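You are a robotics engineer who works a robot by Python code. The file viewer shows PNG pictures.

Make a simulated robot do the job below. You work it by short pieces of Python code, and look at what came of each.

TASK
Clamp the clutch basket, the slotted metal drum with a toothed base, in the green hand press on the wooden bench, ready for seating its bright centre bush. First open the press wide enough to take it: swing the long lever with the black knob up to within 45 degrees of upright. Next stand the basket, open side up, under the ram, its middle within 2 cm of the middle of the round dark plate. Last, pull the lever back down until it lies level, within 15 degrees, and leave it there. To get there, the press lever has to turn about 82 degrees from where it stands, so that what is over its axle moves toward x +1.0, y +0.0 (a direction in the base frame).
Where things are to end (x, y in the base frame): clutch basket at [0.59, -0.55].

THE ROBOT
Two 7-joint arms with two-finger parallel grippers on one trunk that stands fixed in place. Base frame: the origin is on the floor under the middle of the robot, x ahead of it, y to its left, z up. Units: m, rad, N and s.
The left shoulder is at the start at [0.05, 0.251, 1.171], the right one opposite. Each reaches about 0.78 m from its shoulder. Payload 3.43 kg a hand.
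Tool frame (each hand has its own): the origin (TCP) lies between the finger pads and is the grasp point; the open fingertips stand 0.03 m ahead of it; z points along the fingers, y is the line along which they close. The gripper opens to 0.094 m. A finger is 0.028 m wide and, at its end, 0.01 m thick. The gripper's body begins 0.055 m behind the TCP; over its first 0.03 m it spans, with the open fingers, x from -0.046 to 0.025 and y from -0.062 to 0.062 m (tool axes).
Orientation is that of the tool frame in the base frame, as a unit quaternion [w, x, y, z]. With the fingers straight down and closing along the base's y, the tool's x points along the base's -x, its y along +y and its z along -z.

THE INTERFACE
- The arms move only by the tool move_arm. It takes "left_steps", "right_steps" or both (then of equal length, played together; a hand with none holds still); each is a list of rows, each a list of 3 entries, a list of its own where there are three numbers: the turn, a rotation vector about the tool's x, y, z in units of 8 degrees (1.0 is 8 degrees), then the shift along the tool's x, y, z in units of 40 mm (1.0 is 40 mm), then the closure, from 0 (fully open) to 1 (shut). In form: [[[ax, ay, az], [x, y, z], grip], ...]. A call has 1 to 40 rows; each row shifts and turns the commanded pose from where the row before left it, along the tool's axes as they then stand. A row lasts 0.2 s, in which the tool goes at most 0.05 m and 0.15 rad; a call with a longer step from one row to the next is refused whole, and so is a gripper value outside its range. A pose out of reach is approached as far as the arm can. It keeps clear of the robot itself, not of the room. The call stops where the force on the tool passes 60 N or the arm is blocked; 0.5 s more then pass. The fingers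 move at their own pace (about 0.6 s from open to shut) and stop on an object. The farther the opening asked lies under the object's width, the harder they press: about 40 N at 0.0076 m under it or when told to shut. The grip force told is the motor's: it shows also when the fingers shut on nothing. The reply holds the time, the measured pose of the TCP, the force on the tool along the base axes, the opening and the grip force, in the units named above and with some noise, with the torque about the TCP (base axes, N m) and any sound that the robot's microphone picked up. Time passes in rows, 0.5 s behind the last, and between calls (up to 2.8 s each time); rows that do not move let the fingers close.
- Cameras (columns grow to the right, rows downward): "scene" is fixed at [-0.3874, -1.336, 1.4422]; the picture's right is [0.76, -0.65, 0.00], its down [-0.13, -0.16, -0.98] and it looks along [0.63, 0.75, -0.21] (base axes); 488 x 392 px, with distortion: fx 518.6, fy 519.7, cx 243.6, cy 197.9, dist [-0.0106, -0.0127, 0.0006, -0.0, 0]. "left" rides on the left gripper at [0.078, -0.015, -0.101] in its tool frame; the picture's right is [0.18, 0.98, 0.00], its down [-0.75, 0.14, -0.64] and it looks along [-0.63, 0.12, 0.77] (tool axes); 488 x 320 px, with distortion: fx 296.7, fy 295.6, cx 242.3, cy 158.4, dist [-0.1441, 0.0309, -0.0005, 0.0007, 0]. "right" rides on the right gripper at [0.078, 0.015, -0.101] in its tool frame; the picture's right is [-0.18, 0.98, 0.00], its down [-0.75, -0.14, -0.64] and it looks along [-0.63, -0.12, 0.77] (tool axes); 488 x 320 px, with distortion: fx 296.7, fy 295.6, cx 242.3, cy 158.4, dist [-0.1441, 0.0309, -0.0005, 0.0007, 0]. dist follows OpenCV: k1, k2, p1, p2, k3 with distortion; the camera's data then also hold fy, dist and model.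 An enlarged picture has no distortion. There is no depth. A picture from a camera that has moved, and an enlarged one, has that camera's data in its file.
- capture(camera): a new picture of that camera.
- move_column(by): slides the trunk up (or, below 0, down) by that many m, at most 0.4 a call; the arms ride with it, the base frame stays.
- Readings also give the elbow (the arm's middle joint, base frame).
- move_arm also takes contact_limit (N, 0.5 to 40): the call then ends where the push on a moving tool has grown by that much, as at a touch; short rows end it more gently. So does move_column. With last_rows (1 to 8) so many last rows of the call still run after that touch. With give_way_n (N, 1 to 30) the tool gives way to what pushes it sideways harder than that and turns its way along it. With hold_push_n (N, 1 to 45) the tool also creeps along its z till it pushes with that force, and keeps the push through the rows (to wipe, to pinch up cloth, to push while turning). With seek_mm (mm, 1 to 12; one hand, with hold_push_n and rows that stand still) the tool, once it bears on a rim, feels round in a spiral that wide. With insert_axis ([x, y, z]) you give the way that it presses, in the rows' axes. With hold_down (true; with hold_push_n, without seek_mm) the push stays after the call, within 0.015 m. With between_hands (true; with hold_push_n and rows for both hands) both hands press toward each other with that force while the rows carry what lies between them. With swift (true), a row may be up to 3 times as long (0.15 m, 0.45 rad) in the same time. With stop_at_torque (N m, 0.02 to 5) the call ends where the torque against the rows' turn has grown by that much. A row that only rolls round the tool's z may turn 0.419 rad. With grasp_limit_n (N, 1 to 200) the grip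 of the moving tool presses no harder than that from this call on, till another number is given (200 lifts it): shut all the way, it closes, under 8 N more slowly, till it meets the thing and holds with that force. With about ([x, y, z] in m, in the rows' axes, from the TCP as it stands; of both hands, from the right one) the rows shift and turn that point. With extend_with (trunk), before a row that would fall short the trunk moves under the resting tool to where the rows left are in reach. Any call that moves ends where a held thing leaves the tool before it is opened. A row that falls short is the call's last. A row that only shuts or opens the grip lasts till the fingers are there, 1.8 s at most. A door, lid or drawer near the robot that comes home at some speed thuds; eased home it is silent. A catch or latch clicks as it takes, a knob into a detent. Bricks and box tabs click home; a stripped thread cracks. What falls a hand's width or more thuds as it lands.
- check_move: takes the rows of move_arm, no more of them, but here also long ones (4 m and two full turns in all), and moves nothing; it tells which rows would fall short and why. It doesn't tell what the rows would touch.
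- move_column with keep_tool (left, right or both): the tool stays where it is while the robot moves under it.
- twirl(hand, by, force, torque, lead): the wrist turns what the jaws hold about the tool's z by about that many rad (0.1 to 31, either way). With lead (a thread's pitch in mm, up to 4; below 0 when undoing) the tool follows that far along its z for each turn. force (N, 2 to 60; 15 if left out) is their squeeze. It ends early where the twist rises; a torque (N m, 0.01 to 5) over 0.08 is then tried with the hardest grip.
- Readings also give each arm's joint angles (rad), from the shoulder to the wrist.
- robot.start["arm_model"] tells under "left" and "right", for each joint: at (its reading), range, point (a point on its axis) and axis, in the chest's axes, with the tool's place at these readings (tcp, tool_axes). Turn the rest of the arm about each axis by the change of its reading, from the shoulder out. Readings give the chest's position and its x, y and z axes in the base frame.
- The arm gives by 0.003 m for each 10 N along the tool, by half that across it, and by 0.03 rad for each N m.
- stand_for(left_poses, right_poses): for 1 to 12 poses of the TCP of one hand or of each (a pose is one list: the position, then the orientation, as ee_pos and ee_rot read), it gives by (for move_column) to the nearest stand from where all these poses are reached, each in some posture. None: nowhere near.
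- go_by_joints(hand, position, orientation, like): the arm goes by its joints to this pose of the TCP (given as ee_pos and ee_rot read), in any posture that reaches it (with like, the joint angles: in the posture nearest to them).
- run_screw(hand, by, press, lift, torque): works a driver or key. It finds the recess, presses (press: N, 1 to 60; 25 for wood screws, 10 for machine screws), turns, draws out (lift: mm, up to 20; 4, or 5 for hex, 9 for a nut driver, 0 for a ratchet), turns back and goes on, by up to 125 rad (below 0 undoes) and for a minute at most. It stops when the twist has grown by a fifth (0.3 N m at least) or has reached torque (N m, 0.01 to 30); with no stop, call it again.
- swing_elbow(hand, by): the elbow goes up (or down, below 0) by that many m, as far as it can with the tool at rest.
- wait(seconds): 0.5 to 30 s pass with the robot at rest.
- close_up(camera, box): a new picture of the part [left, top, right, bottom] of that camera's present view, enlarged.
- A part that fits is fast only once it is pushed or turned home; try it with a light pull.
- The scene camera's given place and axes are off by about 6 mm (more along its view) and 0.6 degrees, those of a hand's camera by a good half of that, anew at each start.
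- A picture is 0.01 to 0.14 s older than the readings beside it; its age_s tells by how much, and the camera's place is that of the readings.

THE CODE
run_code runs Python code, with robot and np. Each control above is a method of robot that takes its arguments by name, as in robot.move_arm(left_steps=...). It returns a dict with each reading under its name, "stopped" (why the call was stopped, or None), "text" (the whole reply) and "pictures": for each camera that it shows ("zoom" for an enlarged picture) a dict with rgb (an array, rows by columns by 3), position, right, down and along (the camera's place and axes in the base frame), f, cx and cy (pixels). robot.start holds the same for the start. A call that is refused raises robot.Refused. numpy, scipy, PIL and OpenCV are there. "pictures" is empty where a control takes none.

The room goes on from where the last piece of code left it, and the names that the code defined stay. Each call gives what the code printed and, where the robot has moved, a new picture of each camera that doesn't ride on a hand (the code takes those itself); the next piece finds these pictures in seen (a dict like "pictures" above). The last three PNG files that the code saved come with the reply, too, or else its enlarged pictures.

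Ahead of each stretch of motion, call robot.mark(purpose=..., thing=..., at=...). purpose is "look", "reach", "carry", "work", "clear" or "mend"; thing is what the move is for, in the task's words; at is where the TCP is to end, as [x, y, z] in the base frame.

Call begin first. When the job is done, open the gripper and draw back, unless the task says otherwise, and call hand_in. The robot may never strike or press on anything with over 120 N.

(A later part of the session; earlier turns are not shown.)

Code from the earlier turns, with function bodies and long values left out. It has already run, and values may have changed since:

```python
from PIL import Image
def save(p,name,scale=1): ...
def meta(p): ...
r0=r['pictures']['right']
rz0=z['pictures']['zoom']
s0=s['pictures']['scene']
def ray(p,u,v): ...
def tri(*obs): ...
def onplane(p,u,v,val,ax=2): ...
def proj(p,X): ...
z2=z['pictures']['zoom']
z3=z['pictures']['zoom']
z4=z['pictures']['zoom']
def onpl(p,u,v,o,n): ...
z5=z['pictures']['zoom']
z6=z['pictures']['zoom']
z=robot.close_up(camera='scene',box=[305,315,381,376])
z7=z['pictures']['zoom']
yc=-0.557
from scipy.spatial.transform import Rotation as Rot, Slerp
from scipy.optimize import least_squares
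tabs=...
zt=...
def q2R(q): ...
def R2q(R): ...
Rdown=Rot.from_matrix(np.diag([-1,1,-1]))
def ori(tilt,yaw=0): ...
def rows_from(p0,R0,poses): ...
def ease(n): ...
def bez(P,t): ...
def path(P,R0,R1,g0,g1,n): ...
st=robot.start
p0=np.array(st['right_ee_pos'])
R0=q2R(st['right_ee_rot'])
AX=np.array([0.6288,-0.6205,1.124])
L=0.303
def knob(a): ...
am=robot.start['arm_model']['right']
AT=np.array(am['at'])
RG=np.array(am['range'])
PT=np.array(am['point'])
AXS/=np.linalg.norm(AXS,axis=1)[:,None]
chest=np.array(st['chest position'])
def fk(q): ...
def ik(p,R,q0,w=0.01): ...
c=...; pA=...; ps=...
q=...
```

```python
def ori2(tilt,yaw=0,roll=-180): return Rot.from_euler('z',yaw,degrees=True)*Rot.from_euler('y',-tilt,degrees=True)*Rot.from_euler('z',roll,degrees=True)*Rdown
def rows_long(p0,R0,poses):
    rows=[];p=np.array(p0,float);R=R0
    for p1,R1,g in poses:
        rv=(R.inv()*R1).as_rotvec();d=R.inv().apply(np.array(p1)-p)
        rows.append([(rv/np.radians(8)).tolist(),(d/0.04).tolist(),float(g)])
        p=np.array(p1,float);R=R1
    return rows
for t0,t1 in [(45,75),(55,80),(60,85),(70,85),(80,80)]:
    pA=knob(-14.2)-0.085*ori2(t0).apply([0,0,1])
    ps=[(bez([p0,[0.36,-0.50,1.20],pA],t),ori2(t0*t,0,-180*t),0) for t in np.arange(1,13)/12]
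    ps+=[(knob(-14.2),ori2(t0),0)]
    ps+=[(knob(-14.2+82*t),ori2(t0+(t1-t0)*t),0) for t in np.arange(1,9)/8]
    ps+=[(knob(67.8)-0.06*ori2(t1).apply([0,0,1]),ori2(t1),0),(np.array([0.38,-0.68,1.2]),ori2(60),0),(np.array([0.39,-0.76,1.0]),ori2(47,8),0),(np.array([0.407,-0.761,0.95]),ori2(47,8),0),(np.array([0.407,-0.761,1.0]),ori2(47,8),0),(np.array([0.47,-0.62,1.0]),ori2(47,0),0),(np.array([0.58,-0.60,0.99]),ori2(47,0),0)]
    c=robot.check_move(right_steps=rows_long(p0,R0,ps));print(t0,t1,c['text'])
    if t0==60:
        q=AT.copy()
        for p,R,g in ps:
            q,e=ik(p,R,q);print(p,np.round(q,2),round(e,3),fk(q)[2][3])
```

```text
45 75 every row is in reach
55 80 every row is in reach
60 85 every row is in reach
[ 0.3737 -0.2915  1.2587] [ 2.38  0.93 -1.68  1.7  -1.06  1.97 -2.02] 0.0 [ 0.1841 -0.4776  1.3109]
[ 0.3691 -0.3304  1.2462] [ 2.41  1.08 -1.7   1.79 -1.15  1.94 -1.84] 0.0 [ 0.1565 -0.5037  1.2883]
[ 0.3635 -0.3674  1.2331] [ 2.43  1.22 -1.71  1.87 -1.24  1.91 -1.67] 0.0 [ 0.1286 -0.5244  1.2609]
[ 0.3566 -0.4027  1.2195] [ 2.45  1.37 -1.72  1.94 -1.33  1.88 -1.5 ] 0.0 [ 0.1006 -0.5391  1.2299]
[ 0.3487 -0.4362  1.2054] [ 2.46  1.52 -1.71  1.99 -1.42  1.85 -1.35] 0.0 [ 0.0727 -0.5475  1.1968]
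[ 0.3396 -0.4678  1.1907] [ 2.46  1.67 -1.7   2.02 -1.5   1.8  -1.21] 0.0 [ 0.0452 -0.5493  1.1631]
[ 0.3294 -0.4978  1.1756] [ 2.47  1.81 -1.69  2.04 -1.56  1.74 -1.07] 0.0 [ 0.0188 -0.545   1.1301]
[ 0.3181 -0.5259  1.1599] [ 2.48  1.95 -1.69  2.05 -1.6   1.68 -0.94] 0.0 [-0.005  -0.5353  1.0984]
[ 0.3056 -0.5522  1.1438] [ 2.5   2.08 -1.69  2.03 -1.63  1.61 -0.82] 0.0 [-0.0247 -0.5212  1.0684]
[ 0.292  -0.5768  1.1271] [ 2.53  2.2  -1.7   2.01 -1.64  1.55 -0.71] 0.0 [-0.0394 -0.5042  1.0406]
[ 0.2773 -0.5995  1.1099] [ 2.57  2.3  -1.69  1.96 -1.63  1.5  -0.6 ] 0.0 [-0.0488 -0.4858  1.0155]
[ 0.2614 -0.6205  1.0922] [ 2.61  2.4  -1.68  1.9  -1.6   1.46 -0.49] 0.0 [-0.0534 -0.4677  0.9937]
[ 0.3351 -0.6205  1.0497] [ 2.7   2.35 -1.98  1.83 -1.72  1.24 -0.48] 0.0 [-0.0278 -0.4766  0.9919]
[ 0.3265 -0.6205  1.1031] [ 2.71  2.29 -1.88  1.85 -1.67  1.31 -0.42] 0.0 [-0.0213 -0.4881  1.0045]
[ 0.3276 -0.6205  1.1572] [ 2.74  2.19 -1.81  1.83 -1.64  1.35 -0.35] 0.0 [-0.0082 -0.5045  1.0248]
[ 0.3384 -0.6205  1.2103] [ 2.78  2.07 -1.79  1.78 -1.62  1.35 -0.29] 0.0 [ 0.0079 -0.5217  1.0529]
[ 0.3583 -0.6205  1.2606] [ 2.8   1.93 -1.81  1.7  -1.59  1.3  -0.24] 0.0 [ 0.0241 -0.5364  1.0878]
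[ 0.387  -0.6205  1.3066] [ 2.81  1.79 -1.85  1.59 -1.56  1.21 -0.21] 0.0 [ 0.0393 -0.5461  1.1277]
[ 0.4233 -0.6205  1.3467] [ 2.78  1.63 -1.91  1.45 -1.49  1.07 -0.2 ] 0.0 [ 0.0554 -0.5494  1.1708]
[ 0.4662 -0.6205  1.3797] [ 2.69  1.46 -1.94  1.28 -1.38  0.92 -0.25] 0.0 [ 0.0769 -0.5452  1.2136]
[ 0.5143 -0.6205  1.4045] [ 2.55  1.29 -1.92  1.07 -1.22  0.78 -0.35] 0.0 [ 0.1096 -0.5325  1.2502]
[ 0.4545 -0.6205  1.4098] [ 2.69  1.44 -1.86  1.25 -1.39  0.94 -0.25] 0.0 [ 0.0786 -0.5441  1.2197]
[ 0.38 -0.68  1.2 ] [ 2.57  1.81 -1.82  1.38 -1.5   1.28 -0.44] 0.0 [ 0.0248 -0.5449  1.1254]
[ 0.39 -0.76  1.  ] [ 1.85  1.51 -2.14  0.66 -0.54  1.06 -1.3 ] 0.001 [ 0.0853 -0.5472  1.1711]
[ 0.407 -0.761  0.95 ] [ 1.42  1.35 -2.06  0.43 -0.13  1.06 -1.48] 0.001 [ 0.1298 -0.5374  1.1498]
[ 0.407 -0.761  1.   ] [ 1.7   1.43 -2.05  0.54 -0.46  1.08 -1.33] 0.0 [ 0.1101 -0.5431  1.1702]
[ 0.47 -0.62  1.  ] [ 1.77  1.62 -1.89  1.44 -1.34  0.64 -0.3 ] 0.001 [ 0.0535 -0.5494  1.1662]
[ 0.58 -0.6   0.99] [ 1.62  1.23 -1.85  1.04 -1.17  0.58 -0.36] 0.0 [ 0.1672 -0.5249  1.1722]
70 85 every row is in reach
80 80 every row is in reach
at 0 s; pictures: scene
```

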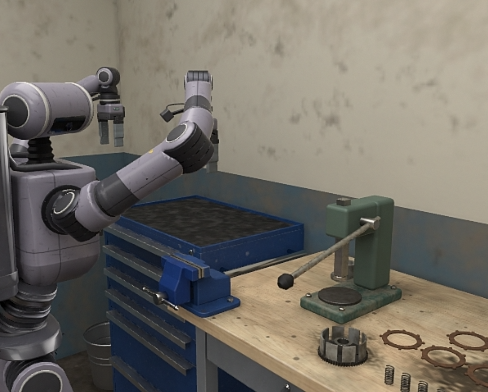

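```python
def trap(n,k=4):
    v=np.minimum(1,np.minimum((np.arange(n)+0.5)/k,(n-np.arange(n)-0.5)/k));s=np.cumsum(v);return s/s[-1]
pA=knob(-14.2)-0.085*ori2(60).apply([0,0,1])
ps=[(bez([p0,[0.37,-0.42,1.22],[0.25,-0.60,1.14],pA],t),ori2(60*t,0,-180*t),0) for t in trap(27,4)]
rows=rows_from(p0,R0,ps)
c=robot.check_move(right_steps=rows);print(c['text'])
cmd=[p0,R0]
def show(r):
    print(r['stopped'],{k:v for k,v in r.items() if k.startswith('right') or k in('time_s','chest position') or 'sound' in k})
def go(ps,**kw):
    global last
    last=robot.move_arm(right_steps=rows_from(cmd[0],cmd[1],ps),**kw)
    if last['stopped']: cmd[:]=[np.array(last['right_ee_pos']),q2R(last['right_ee_rot'])]
    else: cmd[:]=[np.array(ps[-1][0]),ps[-1][1]]
    show(last)
    print('err',np.array(last['right_ee_pos'])-ps[-1][0],np.degrees((q2R(last['right_ee_rot'])*ps[-1][1].inv()).as_rotvec()))
    return last
if c['text'].startswith('every'):
    robot.mark(purpose='reach',thing='black knob of the press lever',at=pA.tolist())
    go(ps)
    r1=robot.capture(camera='right')['pictures']['right'];save(r1,'r1.png',2)
```

```text
every row is in reach
None {'time_s': 5.7, 'right_ee_pos': [0.2605, -0.6206, 1.0909], 'right_ee_rot': [0.001, 0.866, -0.001, 0.5], 'right_ft_force': [-0.1, 1.2, 0.1], 'right_moment': [-0.01, 0.0, -0.02], 'right_opening': 0.0943, 'right_grasp_force': 0.1, 'right_joint angles': [2.569, 2.398, -1.674, 1.906, -1.583, 1.429, -0.494], 'right_elbow': [-0.0597, -0.4673, 0.999], "right joints allow a turn about the tool's z of": [3.491, -2.443], 'chest position': [0.0001, 0.0003, 1.1705]}
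err [-0.0009 -0.0001 -0.0013] [-0.0419 -0.0015 -0.1565]
at 6 s; pictures: scene, r1.png
```

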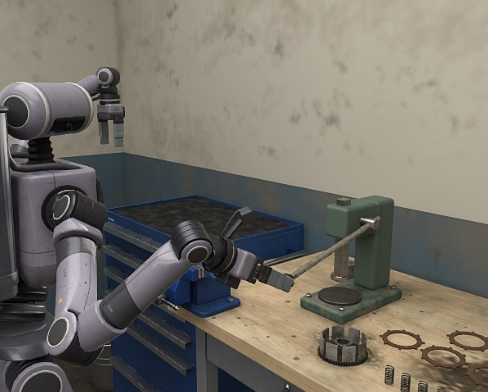

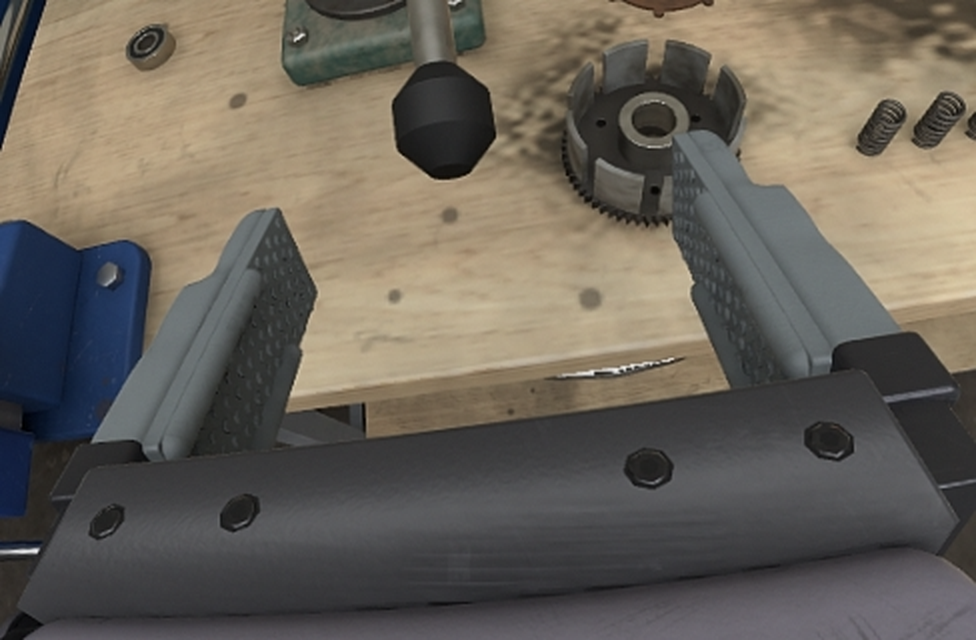

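```python
ra=robot.close_up(camera='right',box=[130,0,270,100])['pictures']['zoom'];save(ra,'ra.png',2)
rb=robot.close_up(camera='right',box=[265,5,395,120])['pictures']['zoom'];save(rb,'rb.png',2)
z8=robot.close_up(camera='scene',box=[220,230,310,305])['pictures']['zoom'];save(z8,'z8.png',2)
print('knob',tri((z4,312/2,470/2),(r1,444/2,120/2)))
print('bush',tri((z7,490/2,338/2),(r1,654/2,120/2)),tri((rz0,15/2,148/2),(r1,654/2,120/2)))
print('bolt',tri((z3,120/2,413/2),(r1,297/2,36/2)))
```

```text
knob (array([ 0.3501, -0.606 ,  1.0423]), [0.0004909984591545148, 0.0004909984591543352])
bush (array([ 0.4241, -0.7073,  0.9211]), [0.001624283135641178, 0.0016242831356412042]) (array([ 0.4127, -0.7034,  0.9373]), [0.0011117803589272251, 0.0011117803589273689])
bolt (array([ 0.5616, -0.4804,  0.9146]), [0.00020403353585680265, 0.00020403353585711517])
at 6 s; pictures: ra.png, rb.png, z8.png
```

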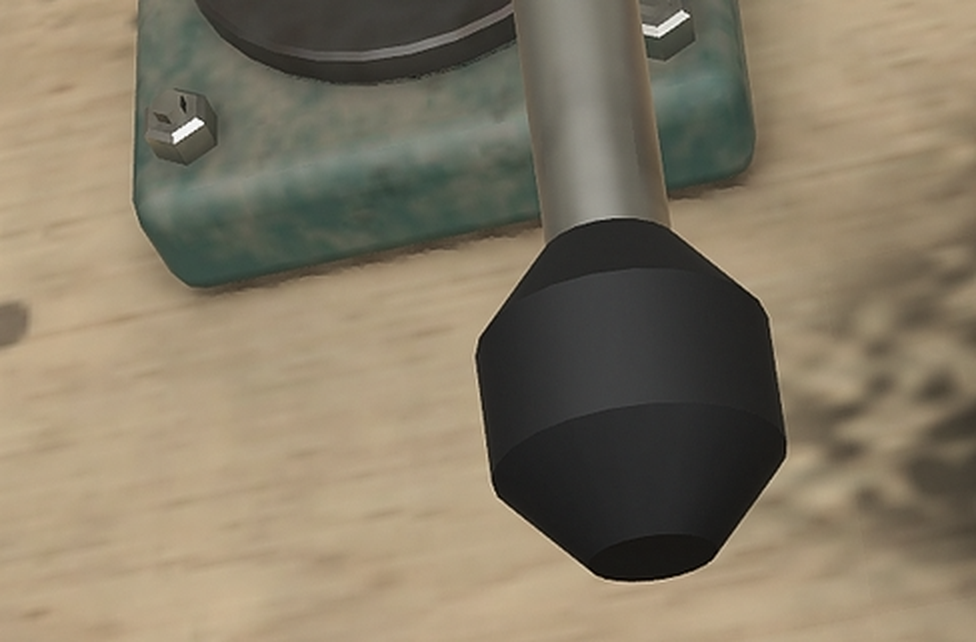

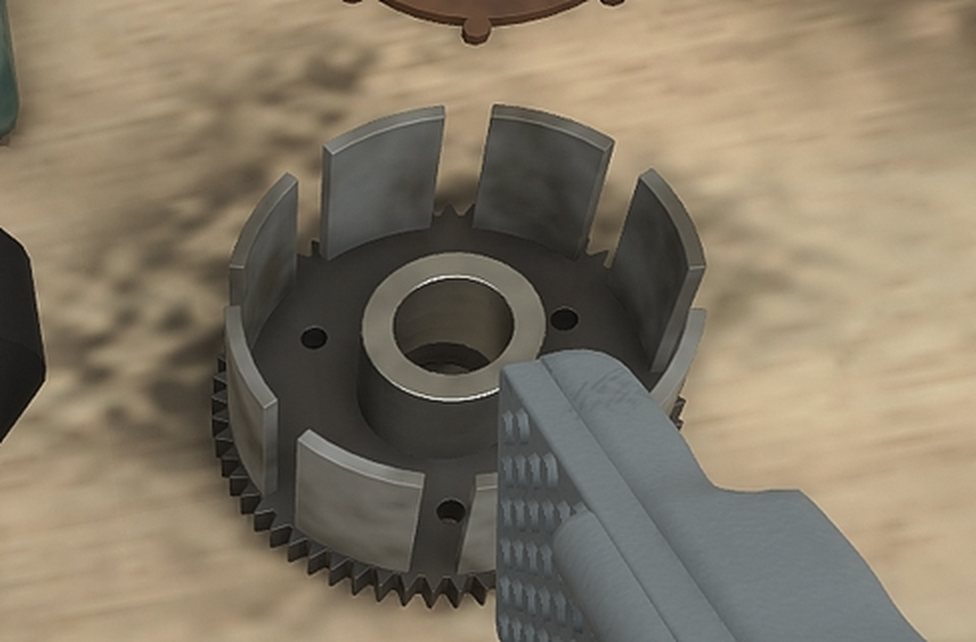

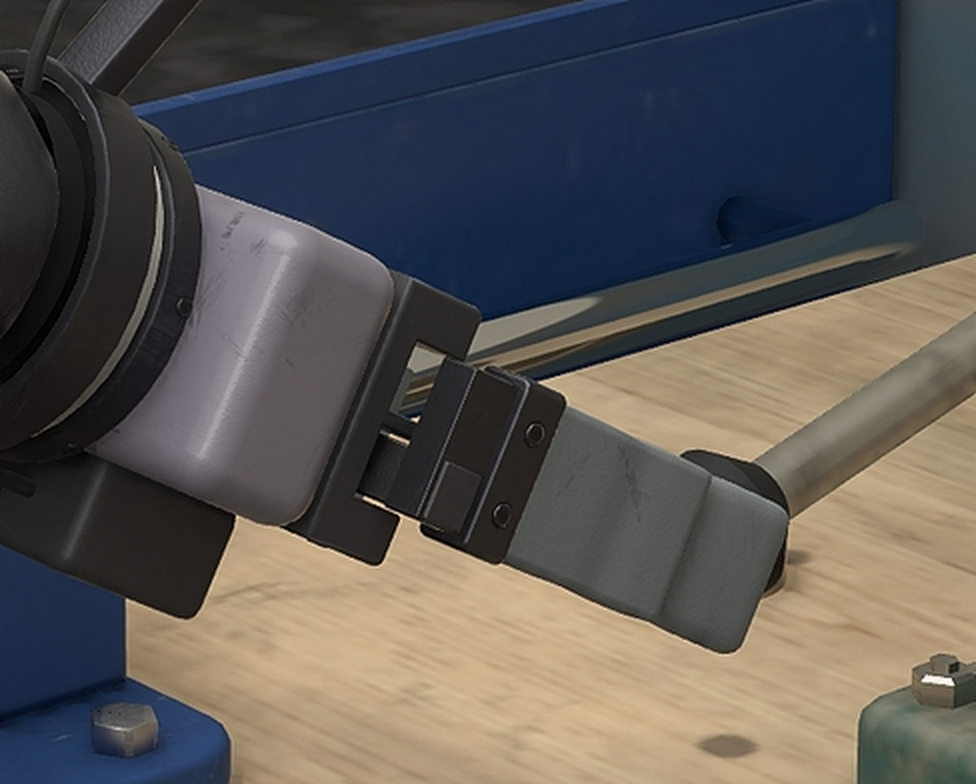

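```python
def dark_centroid(p,u,v,r):
    g=p['rgb'].astype(float).mean(2);u0,v0=int(round(u)),int(round(v))
    x0,x1,y0,y1=max(u0-r,0),u0+r+1,max(v0-r,0),v0+r+1
    w=g[y0:y1,x0:x1];bg=np.median(w);d=np.clip(bg-w-0.4*(bg-w.min()),0,None)
    yy,xx=np.mgrid[y0:y0+w.shape[0],x0:x0+w.shape[1]];return (d*xx).sum()/d.sum(),(d*yy).sum()/d.sum()
z9=robot.close_up(camera='scene',box=[220,295,320,375])['pictures']['zoom'];save(z9,'z9.png',2)
rc=robot.close_up(camera='right',box=[20,0,200,170])['pictures']['zoom'];save(rc,'rc.png',2)
for u,v in [(450,215),(394,296),(590,298),(238,100)]:
    X=onplane(r1,u/2,v/2,0.895);print(X,proj(z9,X)*2,proj(r0,X)*2)
T0=(np.array(st['right_ee_pos']),q2R(st['right_ee_rot']));T1=(np.array(last['right_ee_pos']),q2R(last['right_ee_rot']))
TL=(np.array(st['left_ee_pos']),q2R(st['left_ee_rot']))
print(T0[1].inv().apply(r0['position']-T0[0]),T1[1].inv().apply(r1['position']-T1[0]),r1['position'],ra['position'],rb['position'])
```

```text
[ 0.3996 -0.5802  0.895 ] [[703.0792 385.9612]] [[110.1898 106.3085]]
[ 0.3511 -0.5425  0.895 ] [[439.8201 391.474 ]] [[119.6084  39.78  ]]
[ 0.332  -0.6557  0.895 ] [[734.5437 607.2594]] [[-1.5859 53.3118]]
[ 0.5318 -0.4247  0.895 ] [[634.4832  36.8483]] [[327.3137 204.6354]]
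[ 0.0782  0.0156 -0.0995] [ 0.0781  0.014  -0.1011] [ 0.2119 -0.6344  1.2091] [ 0.2119 -0.6344  1.2091] [ 0.2119 -0.6344  1.2091]
at 6 s; pictures: z9.png, rc.png
```

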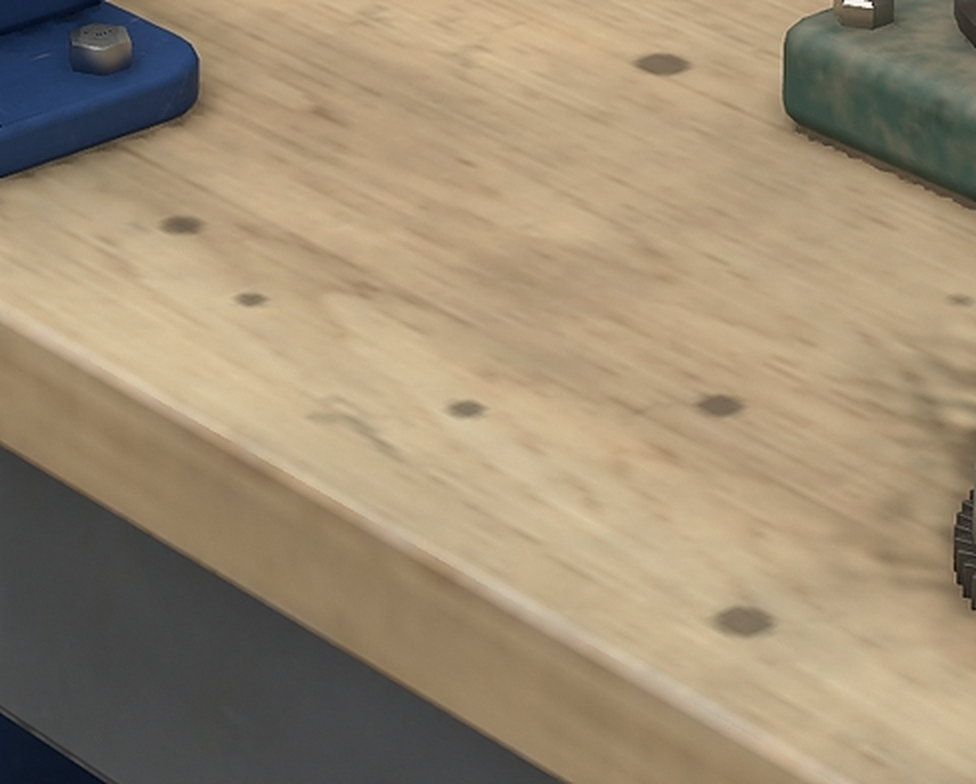

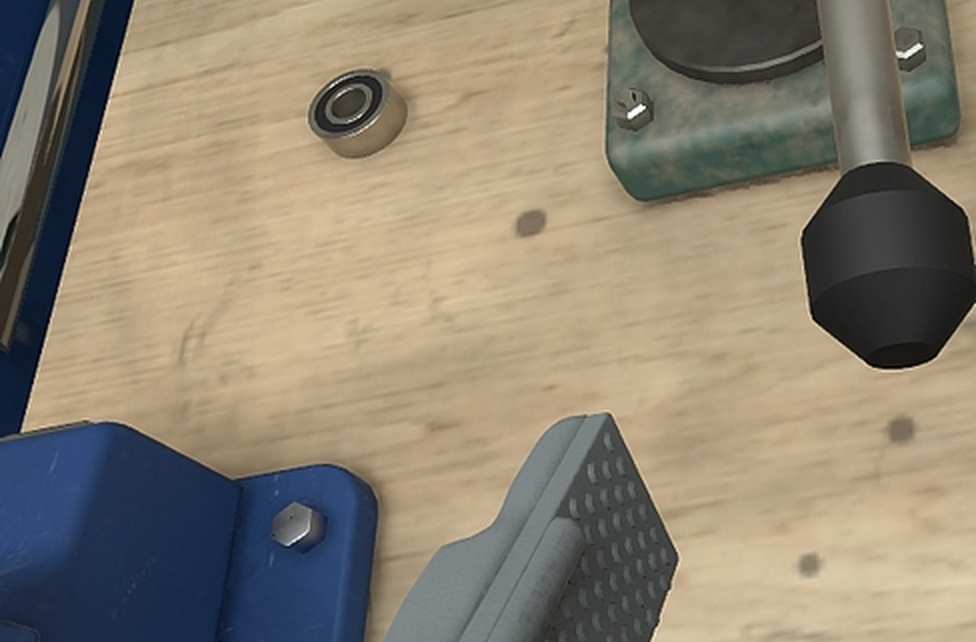

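```python
def isscene(p): return abs(p['position'][1]+1.336)<1e-3
def corr(p,c):
    k=c[:6] if isscene(p) else c[6:12]
    M=np.c_[p['right'],p['down'],p['along']]
    M2=M@Rot.from_rotvec(k[3:]).as_matrix()
    q=dict(p);q['position']=np.array(p['position'])+M@k[:3];q['right'],q['down'],q['along']=M2.T
    return q
def H(p,u,v): return (p,u/2-0.25,v/2-0.25)
def DC(p,u,v,r): return (p,*dark_centroid(p,u/2,v/2,r))
pts={
 'k1':[DC(z9,661,64,20),DC(rc,530,222,13),DC(rz0,568,211,10)],
 'k2':[DC(z9,719,405,20),DC(rc,901,429,12),DC(rz0,218,49,10)],
 'k3':[DC(z9,466,408,16),DC(rc,809,564,10),DC(r0,104,38,6)],
 'k4':[DC(z9,744,620,22),DC(r1,590,298,10)],
 'k5':[DC(z9,181,224,18),DC(r0,243,13,6)],
 'k6':[DC(z9,251,299,14),DC(r0,186,10,5)],
 'vb':[H(z9,100,36),H(rc,292,523),H(r0,330,33)],
 'bear':[H(rz0,730,301),H(rc,348,103)],
 'bush':[H(z7,490,338),H(rb,454,326),H(rz0,13,148)],
 'knob':[H(z4,312,470),H(ra,631,399)],
 'bl':[H(z3,120,413),H(ra,181,122)],
 'br':[H(z3,415,533),H(rc,906,45),H(rz0,305,299)],
 't37':[H(z7,501,144),H(rb,326,148)],
 't69':[H(z7,352,148),H(rb,293,177)],
}
# tab corner matching check
for u,v in [(293,177),(326,148),(443,108),(494,106),(611,143),(647,172),(698,265),(237,267),(233,308),(270,402),(305,435),(424,478)]:
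    X=onplane(rb,u/2,v/2,0.937);print((u,v),round(np.degrees(np.arctan2(X[1]+0.703,X[0]-0.412))))
```

```text
(293, 177) 27
(326, 148) 17
(443, 108) -9
(494, 106) -20
(611, 143) -45
(647, 172) -56
(698, 265) -83
(237, 267) 56
(233, 308) 69
(270, 402) 102
(305, 435) 119
(424, 478) 161
at 6 s; pictures: none, as the robot has not moved
```

```python
for k in('t37','t69'): pts.pop(k)
names=[69,37,24,-8,-22,-53,-66,-97,-110,-143,-156,173,160,128,115,82]
sc=dict(zip(names,tabs))
hc={160:(424,478),128:(305,435),115:(270,402),82:(233,308),69:(237,267),37:(293,177),24:(326,148),-8:(443,109),-22:(494,107),-53:(611,143),-66:(647,172),-97:(698,265)}
for k in hc: pts['t%d'%k]=[H(z7,*sc[k]),H(rb,*hc[k])]
def W(T,x): return T[0]+T[1].apply(x)
known=[(H(z8,763,583),W(T1,[0,0.055,0.03]),0.002),(H(z6,610,738),W(T0,[0,-0.056,0.03]),0.002),(H(z5,565,714),W(TL,[0,-0.056,0.03]),0.002),(H(z5,449,693),W(TL,[0,0.047,0.03]),0.002),
 (H(rb,501,366),W(T1,[0.014,0.047,0.03]),0.0015),(H(rc,609,413),W(T1,[0.014,-0.047,0.03]),0.0015),(H(rc,679,558),W(T1,[-0.014,-0.047,0.03]),0.0015)]
def bundle(extra=None,verbose=True):
    keys=list(pts);X0=np.array([tri(*pts[k])[0] for k in keys])
    def rr(o,X,c):
        p=corr(o[0],c);a,d=ray(p,o[1],o[2]);e=(X-a)-d*((X-a)@d)
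        return np.array([e@p['right'],e@p['down']])
    def f(x):
        c=x[:12];X=dict(zip(keys,x[12:].reshape(-1,3)))
        r=[c[:3]/np.array([0.004,0.004,0.008]),c[3:6]/0.007,c[6:9]/0.003,c[9:]/0.005]
        for k in keys:
            for o in pts[k]: r.append(rr(o,X[k],c)/0.001)
        for o,Y,s in known: r.append(rr(o,Y,c)/s)
        zk=np.array([X[k][2] for k in keys if k[0]=='k' and k[1].isdigit()]);r.append((zk-zk.mean())/0.0003)
        zk=np.array([X[k][2] for k in keys if k[0]=='t']);r.append((zk-zk.mean())/0.0005)
        r.append([(X['bl'][2]-X['br'][2])/0.001])
        if extra: r+=extra(X,c)
        return np.concatenate(r)
    s=least_squares(f,np.r_[np.zeros(12),X0.ravel()],x_scale=0.01)
    X=dict(zip(keys,s.x[12:].reshape(-1,3)))
    if verbose:
        print('cost',s.cost,len(s.fun),s.x[:12])
        for k in keys: print(k,X[k],[np.round(np.linalg.norm(rr(o,X[k],s.x[:12]))*1000,1) for o in pts[k]])
        print([np.round(rr(o,Y,s.x[:12])*1000,1) for o,Y,_ in known])
    return s.x[:12],X
C,XX=bundle()
```

```text
cost 7.881785629848802 153 [ 0.0015 -0.0033  0.0009  0.0028 -0.0073 -0.0036  0.0022  0.0007  0.0049
 -0.0014 -0.0029  0.0054]
k1 [ 0.5218 -0.4335  0.9014] [np.float64(0.4), np.float64(0.7), np.float64(0.3)]
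k2 [ 0.3937 -0.5826  0.9014] [np.float64(0.2), np.float64(0.3), np.float64(0.5)]
k3 [ 0.3475 -0.5465  0.9014] [np.float64(0.1), np.float64(0.3), np.float64(0.4)]
k4 [ 0.3279 -0.6551  0.9014] [np.float64(0.2), np.float64(0.2)]
k5 [ 0.3596 -0.4286  0.9013] [np.float64(0.2), np.float64(0.1)]
k6 [ 0.346  -0.4713  0.9013] [np.float64(0.1), np.float64(0.1)]
vb [ 0.3852 -0.3625  0.923 ] [np.float64(0.6), np.float64(0.5), np.float64(0.2)]
bear [ 0.5978 -0.3488  0.9138] [np.float64(0.1), np.float64(0.1)]
bush [ 0.4143 -0.7052  0.931 ] [np.float64(0.3), np.float64(0.3), np.float64(0.5)]
knob [ 0.3372 -0.61    1.0541] [np.float64(0.3), np.float64(0.4)]
bl [ 0.5335 -0.4952  0.9353] [np.float64(0.4), np.float64(0.3)]
br [ 0.5335 -0.6027  0.9352] [np.float64(0.5), np.float64(0.6), np.float64(1.0)]
t160 [ 0.3714 -0.6896  0.9433] [np.float64(0.4), np.float64(0.4)]
t128 [ 0.3862 -0.6689  0.9433] [np.float64(0.1), np.float64(0.1)]
t115 [ 0.3953 -0.6633  0.9433] [np.float64(0.2), np.float64(0.2)]
t82 [ 0.4202 -0.6595  0.9433] [np.float64(0.1), np.float64(0.1)]
t69 [ 0.4304 -0.6619  0.9433] [np.float64(0.2), np.float64(0.1)]
t37 [ 0.451  -0.677   0.9433] [np.float64(0.2), np.float64(0.1)]
t24 [ 0.4571 -0.6853  0.9432] [np.float64(0.3), np.float64(0.3)]
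t-8 [ 0.461  -0.7108  0.9432] [np.float64(0.2), np.float64(0.1)]
t-22 [ 0.4584 -0.7209  0.9432] [np.float64(0.4), np.float64(0.3)]
t-53 [ 0.443  -0.7416  0.9433] [np.float64(0.2), np.float64(0.3)]
t-66 [ 0.4342 -0.7469  0.9432] [np.float64(0.2), np.float64(0.1)]
t-97 [ 0.4092 -0.7505  0.9433] [np.float64(0.3), np.float64(0.3)]
[array([-0.5,  0.8]), array([ 0.9, -1.7]), array([0.2, 0.5]), array([-0.2,  0.5]), array([-0.7,  0.1]), array([ 0.8, -0.8]), array([ 0.9, -0.1])]
at 6 s; pictures: none, as the robot has not moved
```

```python
def OP(p,u,v,val,ax=2): return onplane(corr(p,C),u/2-.25,v/2-.25,val,ax)
def circ(P):
    A=np.c_[2*P[:,:2],np.ones(len(P))];s=np.linalg.lstsq(A,(P[:,:2]**2).sum(1),rcond=None)[0];return s[:2],np.sqrt(s[2]+s[0]**2+s[1]**2)
# axle centre line (520,408)-(688,448); rod centre line (300,650)-(715,372)
a,b,c_,d=map(np.array,[(520.,408),(688,448),(300,652),(715,372)])
t=np.linalg.solve(np.c_[b-a,c_-d],c_-a);I=a+t[0]*(b-a);print(I)
AX=OP(z2,*I,-0.610,1);K0=XX['knob'];L=np.linalg.norm(AX-K0);a0=np.degrees(np.arcsin((K0[2]-AX[2])/L));print(AX,L,a0)
for zp in (0.936,0.938,0.94):
    print(zp,circ(np.array([OP(z3,u,v,zp) for u,v in [(203,400),(593,427),(370,339),(425,487),(260,457),(540,473),(260,352),(520,363)]])))
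print('ram tip',OP(z3,403,268,-0.549,1),'top',OP(z2,289,135,-0.549,1))
```

```text
[624.6964 432.9277]
[ 0.6214 -0.61    1.1311] 0.294422928365672 -15.16811145318294
0.936 (array([ 0.5958, -0.5448]), np.float64(0.05504955838592315))
0.938 (array([ 0.5919, -0.548 ]), np.float64(0.05483334198205078))
0.94 (array([ 0.5881, -0.5511]), np.float64(0.05461712557818039))
ram tip [ 0.5908 -0.549   0.9814] top [ 0.59   -0.549   1.1852]
at 6 s; pictures: none, as the robot has not moved
```

```python
robot.mark(purpose='reach',thing='black knob of the press lever',at=K0.tolist())
ps=path([cmd[0],K0-0.04*ori2(60).apply([0,0,1]),K0],cmd[1],ori2(60),0,0.3,6)
go(ps)
go([(K0,ori2(60),1)],grasp_limit_n=18)
r2=robot.capture(camera='right')['pictures']['right'];save(r2,'r2.png',2)
```

```text
None {'time_s': 7.4, 'right_ee_pos': [0.3352, -0.6097, 1.0521], 'right_ee_rot': [0.002, 0.866, 0.0, 0.5], 'right_ft_force': [0.3, 0.7, 0.4], 'right_moment': [-0.03, 0.02, 0.03], 'right_opening': 0.0675, 'right_grasp_force': 0.1, 'right_joint angles': [2.538, 2.316, -1.957, 1.876, -1.658, 1.129, -0.431], 'right_elbow': [-0.0499, -0.4806, 1.0106], "right joints allow a turn about the tool's z of": [3.491, -2.443], 'chest position': [0.0001, 0.0003, 1.171]}
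err [-0.002   0.0003 -0.002 ] [-0.1985 -0.0015 -0.1146]
None {'time_s': 10.1, 'right_ee_pos': [0.3353, -0.6101, 1.0522], 'right_ee_rot': [0.002, 0.866, -0.001, 0.5], 'right_ft_force': [-0.7, 1.0, -1.0], 'right_mean force': [-0.03, -0.2, 0.01], 'right_moment': [0.0, 0.03, -0.01], 'right_opening': 0.0332, 'right_grasp_force': 15.7, 'right_joint angles': [2.538, 2.314, -1.957, 1.876, -1.658, 1.129, -0.431], 'right_elbow': [-0.0499, -0.4806, 1.0106], "right joints allow a turn about the tool's z of": [3.491, -2.443], 'chest position': [0.0001, 0.0003, 1.171]}
err [-0.0019 -0.0001 -0.0019] [-0.1412 -0.0015 -0.2138]
at 10 s; pictures: scene, r2.png
```

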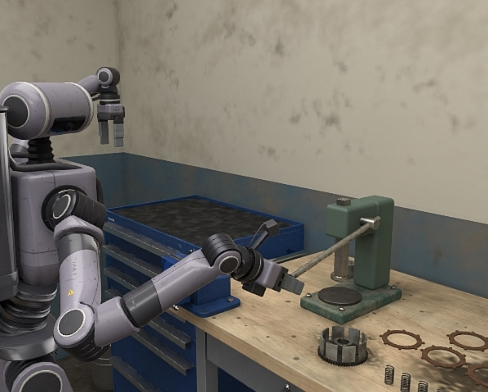

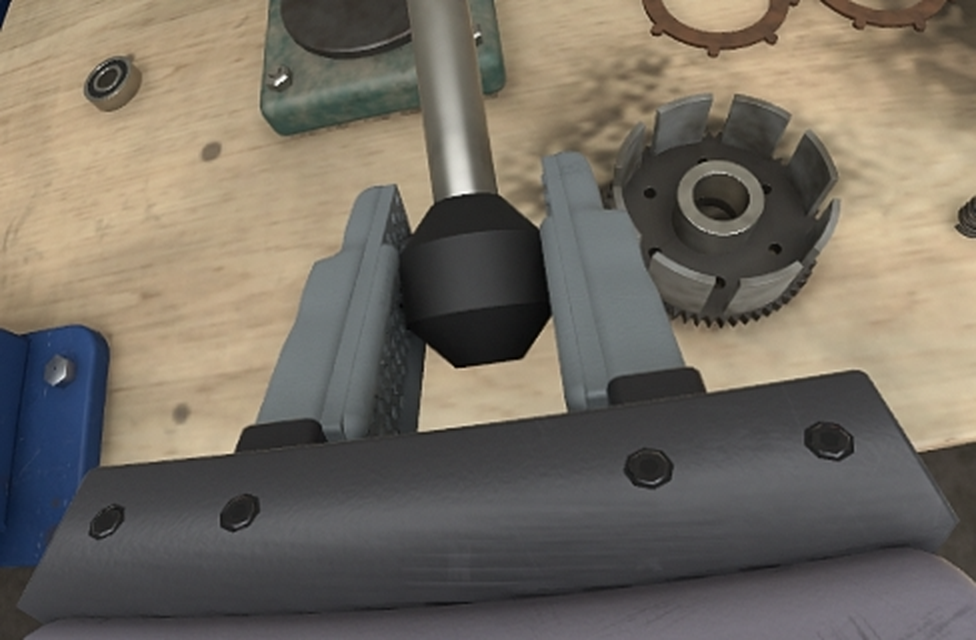

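```python
rd=robot.close_up(camera='right',box=[295,35,435,175])['pictures']['zoom']
def arc(a1,a2,t1,t2,n,k=3): return [(knob(a1+(a2-a1)*t),ori2(t1+(t2-t1)*t),1) for t in trap(n,k)]
print(robot.check_move(right_steps=rows_from(*cmd,arc(a0,67,60,74,24)))['text'])
robot.mark(purpose='work',thing='press lever',at=knob(67).tolist())
go(arc(a0,8,60,62,8,2))
r3=robot.capture(camera='right')['pictures']['right'];save(r3,'r3.png',2)
```

```text
every row is in reach
None {'time_s': 12.0, 'right_ee_pos': [0.3238, -0.611, 1.1676], 'right_ee_rot': [-0.003, 0.859, 0.0, 0.511], 'right_ft_force': [-10.7, 1.5, -5.5], 'right_moment': [0.1, 0.13, 0.01], 'right_opening': 0.0324, 'right_grasp_force': 15.2, 'right_joint angles': [2.536, 2.115, -1.702, 1.845, -1.571, 1.342, -0.274], 'right_elbow': [-0.0231, -0.5165, 1.0569], "right joints allow a turn about the tool's z of": [3.142, -2.618], 'chest position': [-0.0013, -0.0005, 1.1712]}
err [-0.006  -0.001  -0.0045] [0.2948 0.5051 0.1771]
at 12 s; pictures: scene, r3.png
```

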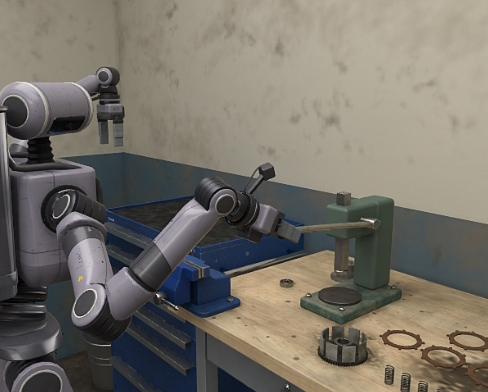

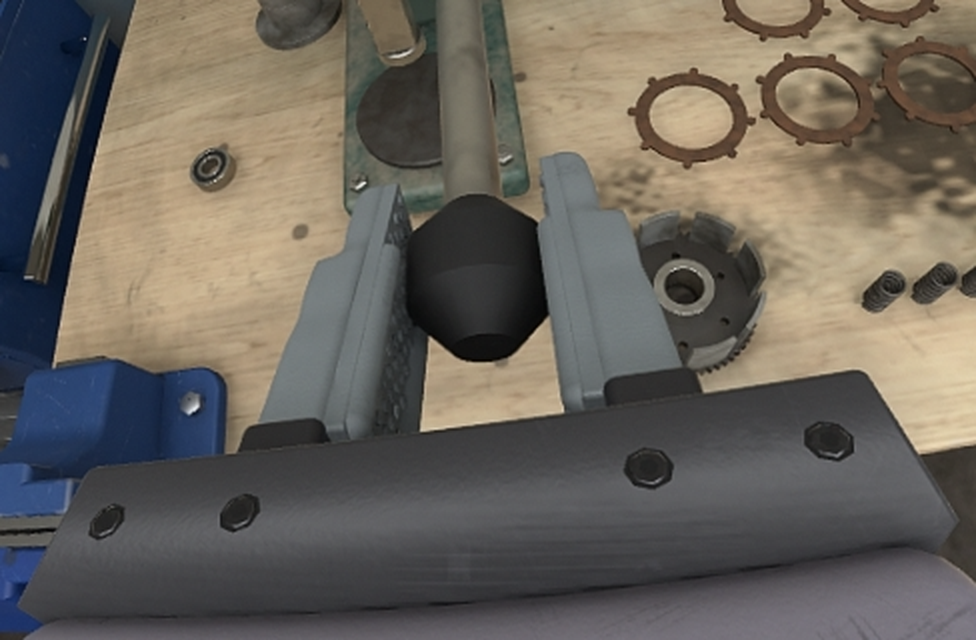

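```python
T3=(np.array(last['right_ee_pos']),q2R(last['right_ee_rot']))
re=robot.close_up(camera='right',box=[90,0,290,130])['pictures']['zoom'];save(re,'re.png',2)
z10=robot.close_up(camera='scene',box=[265,180,395,280])['pictures']['zoom'];save(z10,'z10.png',2)
im=np.hstack([r2['rgb'][80:200,180:300],r3['rgb'][80:200,180:300]]);Image.fromarray(im).resize((1200,600),Image.LANCZOS).save('cmp.png')
print(r2['position'],r3['position'],T3[1].inv().apply(r3['position']-T3[0]))
def tcp_from_cam(p):
    Mt=np.array([[-0.1829,0.9832,0],[-0.7541,-0.1401,-0.6417],[-0.6308,-0.1174,0.767]]).T
    M=np.c_[p['right'],p['down'],p['along']];R=Rot.from_matrix(M@Mt.T)
    return p['position']-R.apply([0.078,0.015,-0.101]),R
for p in (r1,r2,r3): 
    a,R=tcp_from_cam(p);print(a,R.apply([0,0,1]),np.linalg.norm(a-AX))
```

```text
[ 0.2871 -0.6231  1.1696] [ 0.2724 -0.6245  1.284 ] [ 0.0778  0.0127 -0.1008]
[ 0.2604 -0.6196  1.091 ] [ 0.866  -0.0016 -0.5   ] 0.3633327108220472
[ 0.3357 -0.6083  1.0516] [ 0.8666 -0.0024 -0.4991] 0.29651170637503066
[ 0.324  -0.6085  1.1674] [ 0.8792  0.0074 -0.4764] 0.2996159274060157
at 12 s; pictures: re.png, z10.png, cmp.png
```

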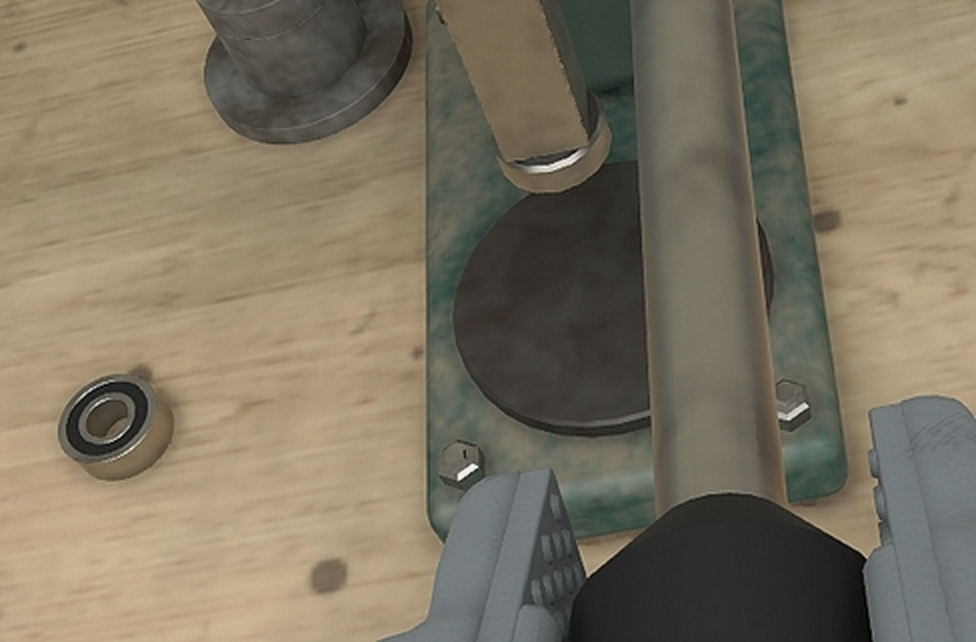

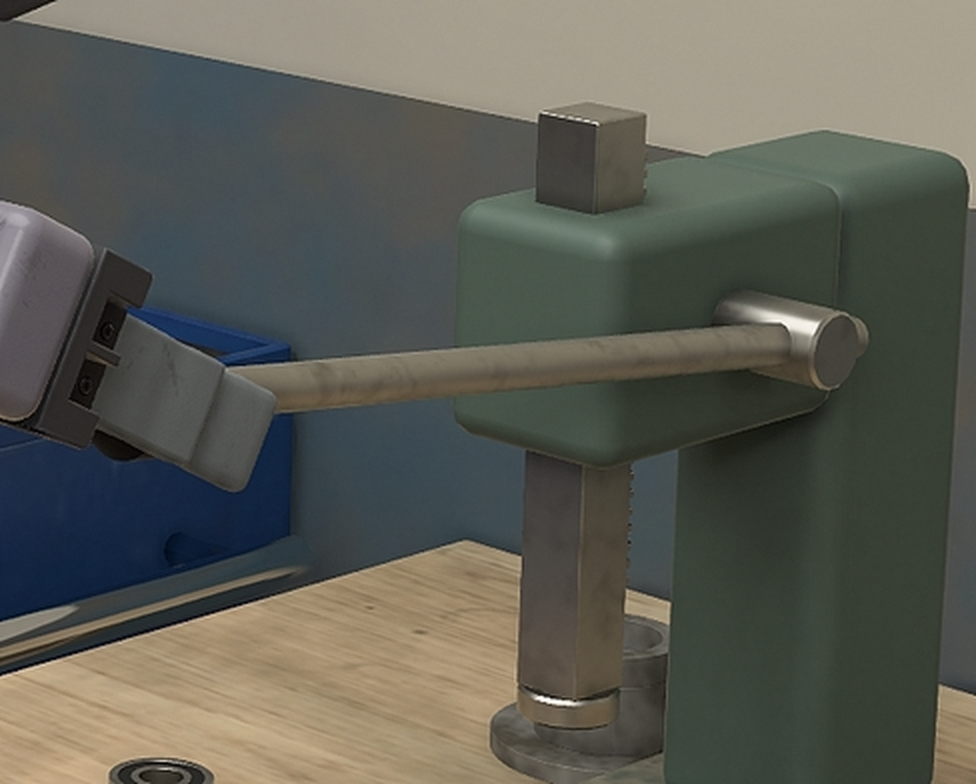

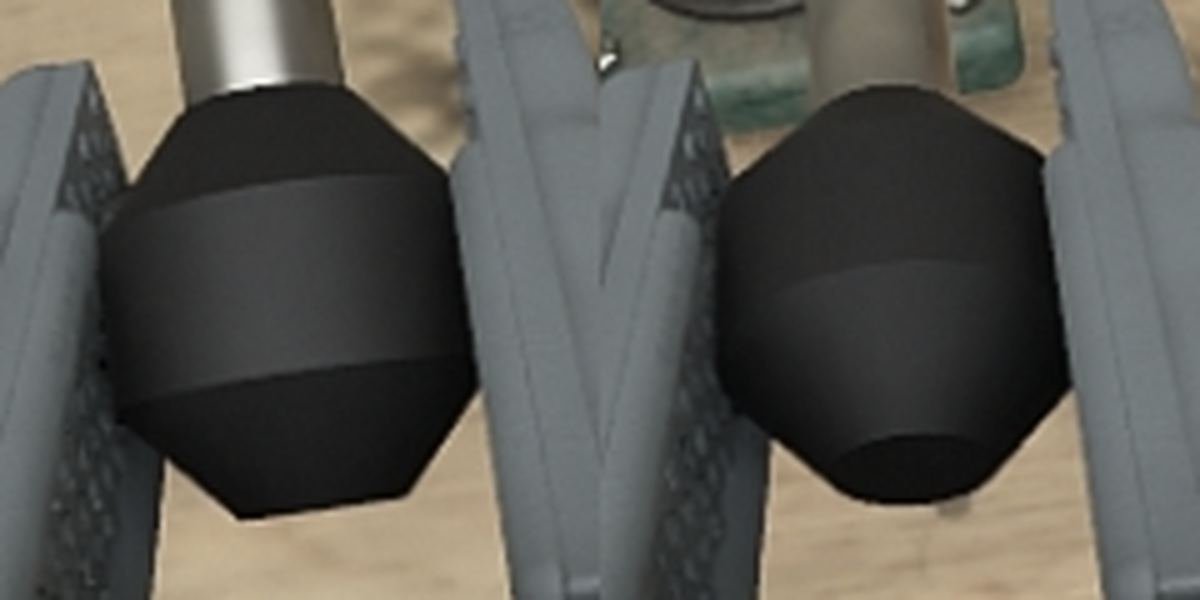

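```python
P1=OP(z10,280,389,-0.610,1);P2=OP(z10,760,346,-0.610,1);print(P1,P2)
a1=np.degrees(np.arctan2(P1[2]-P2[2],P2[0]-P1[0]));print('angle',a1,np.degrees(np.arctan2(P1[2]-AX[2],AX[0]-P1[0])))
print('knob in tool',T3[1].inv().apply(knob(a1)-T3[0]))
print('ram top',OP(z10,592,114,-0.549,1))
pc=corr(ra,C);d=(K0-pc['position'])@pc['along'];print('dia',296/2/ra['f']*d)
for p,Kk in((r2,K0),(r3,knob(a1))):
    pc=corr(p,C);d=(Kk-pc['position'])@pc['along'];print((proj(pc,Kk)-[180,80])*5,d,0.034*296.7/d*5)
```

```text
[ 0.3831 -0.61    1.1572] [ 0.602 -0.61   1.133]
angle 6.300317097780945 6.2388512364976325
knob in tool [-0.0013 -0.001   0.0063]
ram top [ 0.5898 -0.549   1.1999]
dia 0.03191755215642778
[[296.4758 304.2433]] 0.12149409688927086 415.15597293562223
[[303.7616 300.5646]] 0.12873088263298807 391.81740207438537
at 12 s; pictures: none, as the robot has not moved
```

```python
kt=np.array([-0.0013,0,0.0063]);sag=np.array([0.002,0,0.002])
def arc(a1,a2,t1,t2,n,k=3):
    out=[]
    for t in trap(n,k):
        R=ori2(t1+(t2-t1)*t);out.append((knob(a1+(a2-a1)*t)-R.apply(kt)+sag,R,1))
    return out
for te in (62,66,70): print(te,robot.check_move(right_steps=rows_from(*cmd,arc(6.8,68,62,te,20)))['text'])
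go([(cmd[0],cmd[1],1)]+arc(6.8,37,62,62,11,3),grasp_limit_n=200)
r4=robot.capture(camera='right')['pictures']['right'];save(r4,'r4.png',2)
T4=(np.array(last['right_ee_pos']),q2R(last['right_ee_rot']))
z11=robot.close_up(camera='scene',box=[250,110,410,240])['pictures']['zoom'];save(z11,'z11.png',2)
```

```text
62 every row is in reach
66 every row is in reach
70 every row is in reach
None {'time_s': 14.9, 'right_ee_pos': [0.3776, -0.6097, 1.3118], 'right_ee_rot': [0.0, 0.859, -0.004, 0.512], 'right_ft_force': [-7.4, 0.3, -3.1], 'right_moment': [0.17, 0.19, -0.33], 'right_opening': 0.0319, 'right_grasp_force': 39.5, 'right_joint angles': [2.517, 1.637, -1.557, 1.497, -1.555, 1.457, -0.134], 'right_elbow': [0.0487, -0.5498, 1.1721], "right joints allow a turn about the tool's z of": [3.142, -2.793], 'chest position': [-0.0014, -0.0011, 1.1708]}
err [-0.0057  0.0003 -0.0026] [ 0.2361  0.4066 -0.3929]
at 15 s; pictures: scene, r4.png, z11.png
```

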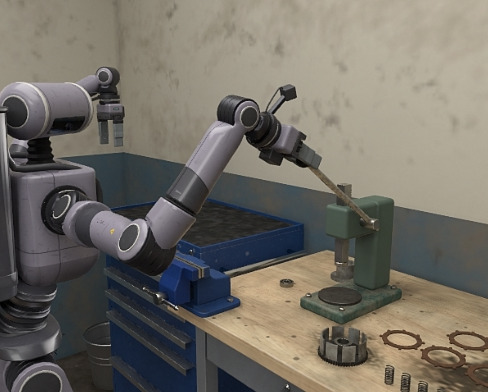

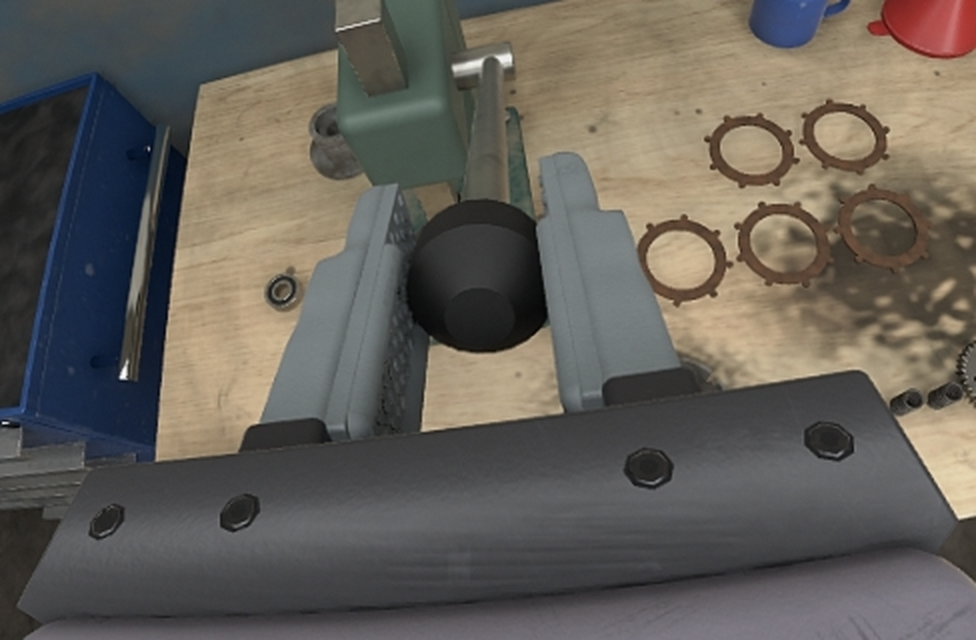

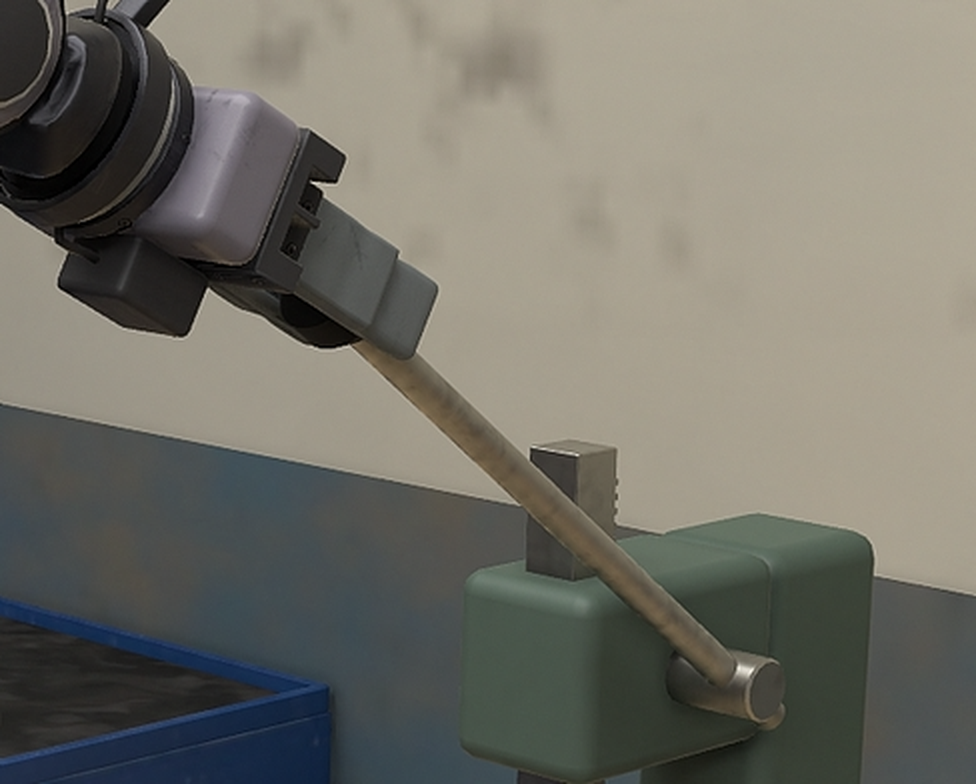

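```python
P1=OP(z11,400,367,-0.610,1);a2=np.degrees(np.arctan2(P1[2]-AX[2],AX[0]-P1[0]));k2=T4[1].inv().apply(knob(a2)-T4[0]);print(a2,k2)
if abs(k2[0])<0.006:
    go(arc(37,68.5,62,64,11,3))
    r5=robot.capture(camera='right')['pictures']['right'];save(r5,'r5.png',2)
    T5=(np.array(last['right_ee_pos']),q2R(last['right_ee_rot']))
    z12=robot.close_up(camera='scene',box=[250,80,440,240])['pictures']['zoom'];save(z12,'z12.png',2)
    z13=robot.close_up(camera='scene',box=[290,225,400,315])['pictures']['zoom'];save(z13,'z13.png',2)
```

```text
35.9169886638367 [-0.0045  0.0003  0.0085]
None {'time_s': 17.5, 'right_ee_pos': [0.5048, -0.6097, 1.4115], 'right_ee_rot': [0.0, 0.849, -0.001, 0.528], 'right_ft_force': [-7.7, 0.1, 1.5], 'right_moment': [-0.07, 0.27, -0.17], 'right_opening': 0.032, 'right_grasp_force': 38.8, 'right_joint angles': [2.445, 1.047, -1.63, 0.721, -1.447, 1.307, -0.337], 'right_elbow': [0.154, -0.4974, 1.2994], "right joints allow a turn about the tool's z of": [3.316, -2.618], 'chest position': [-0.0018, -0.0008, 1.1712]}
err [-0.0056  0.0003  0.0005] [ 0.0607  0.2444 -0.0972]
at 18 s; pictures: scene, r5.png, z12.png, z13.png
```

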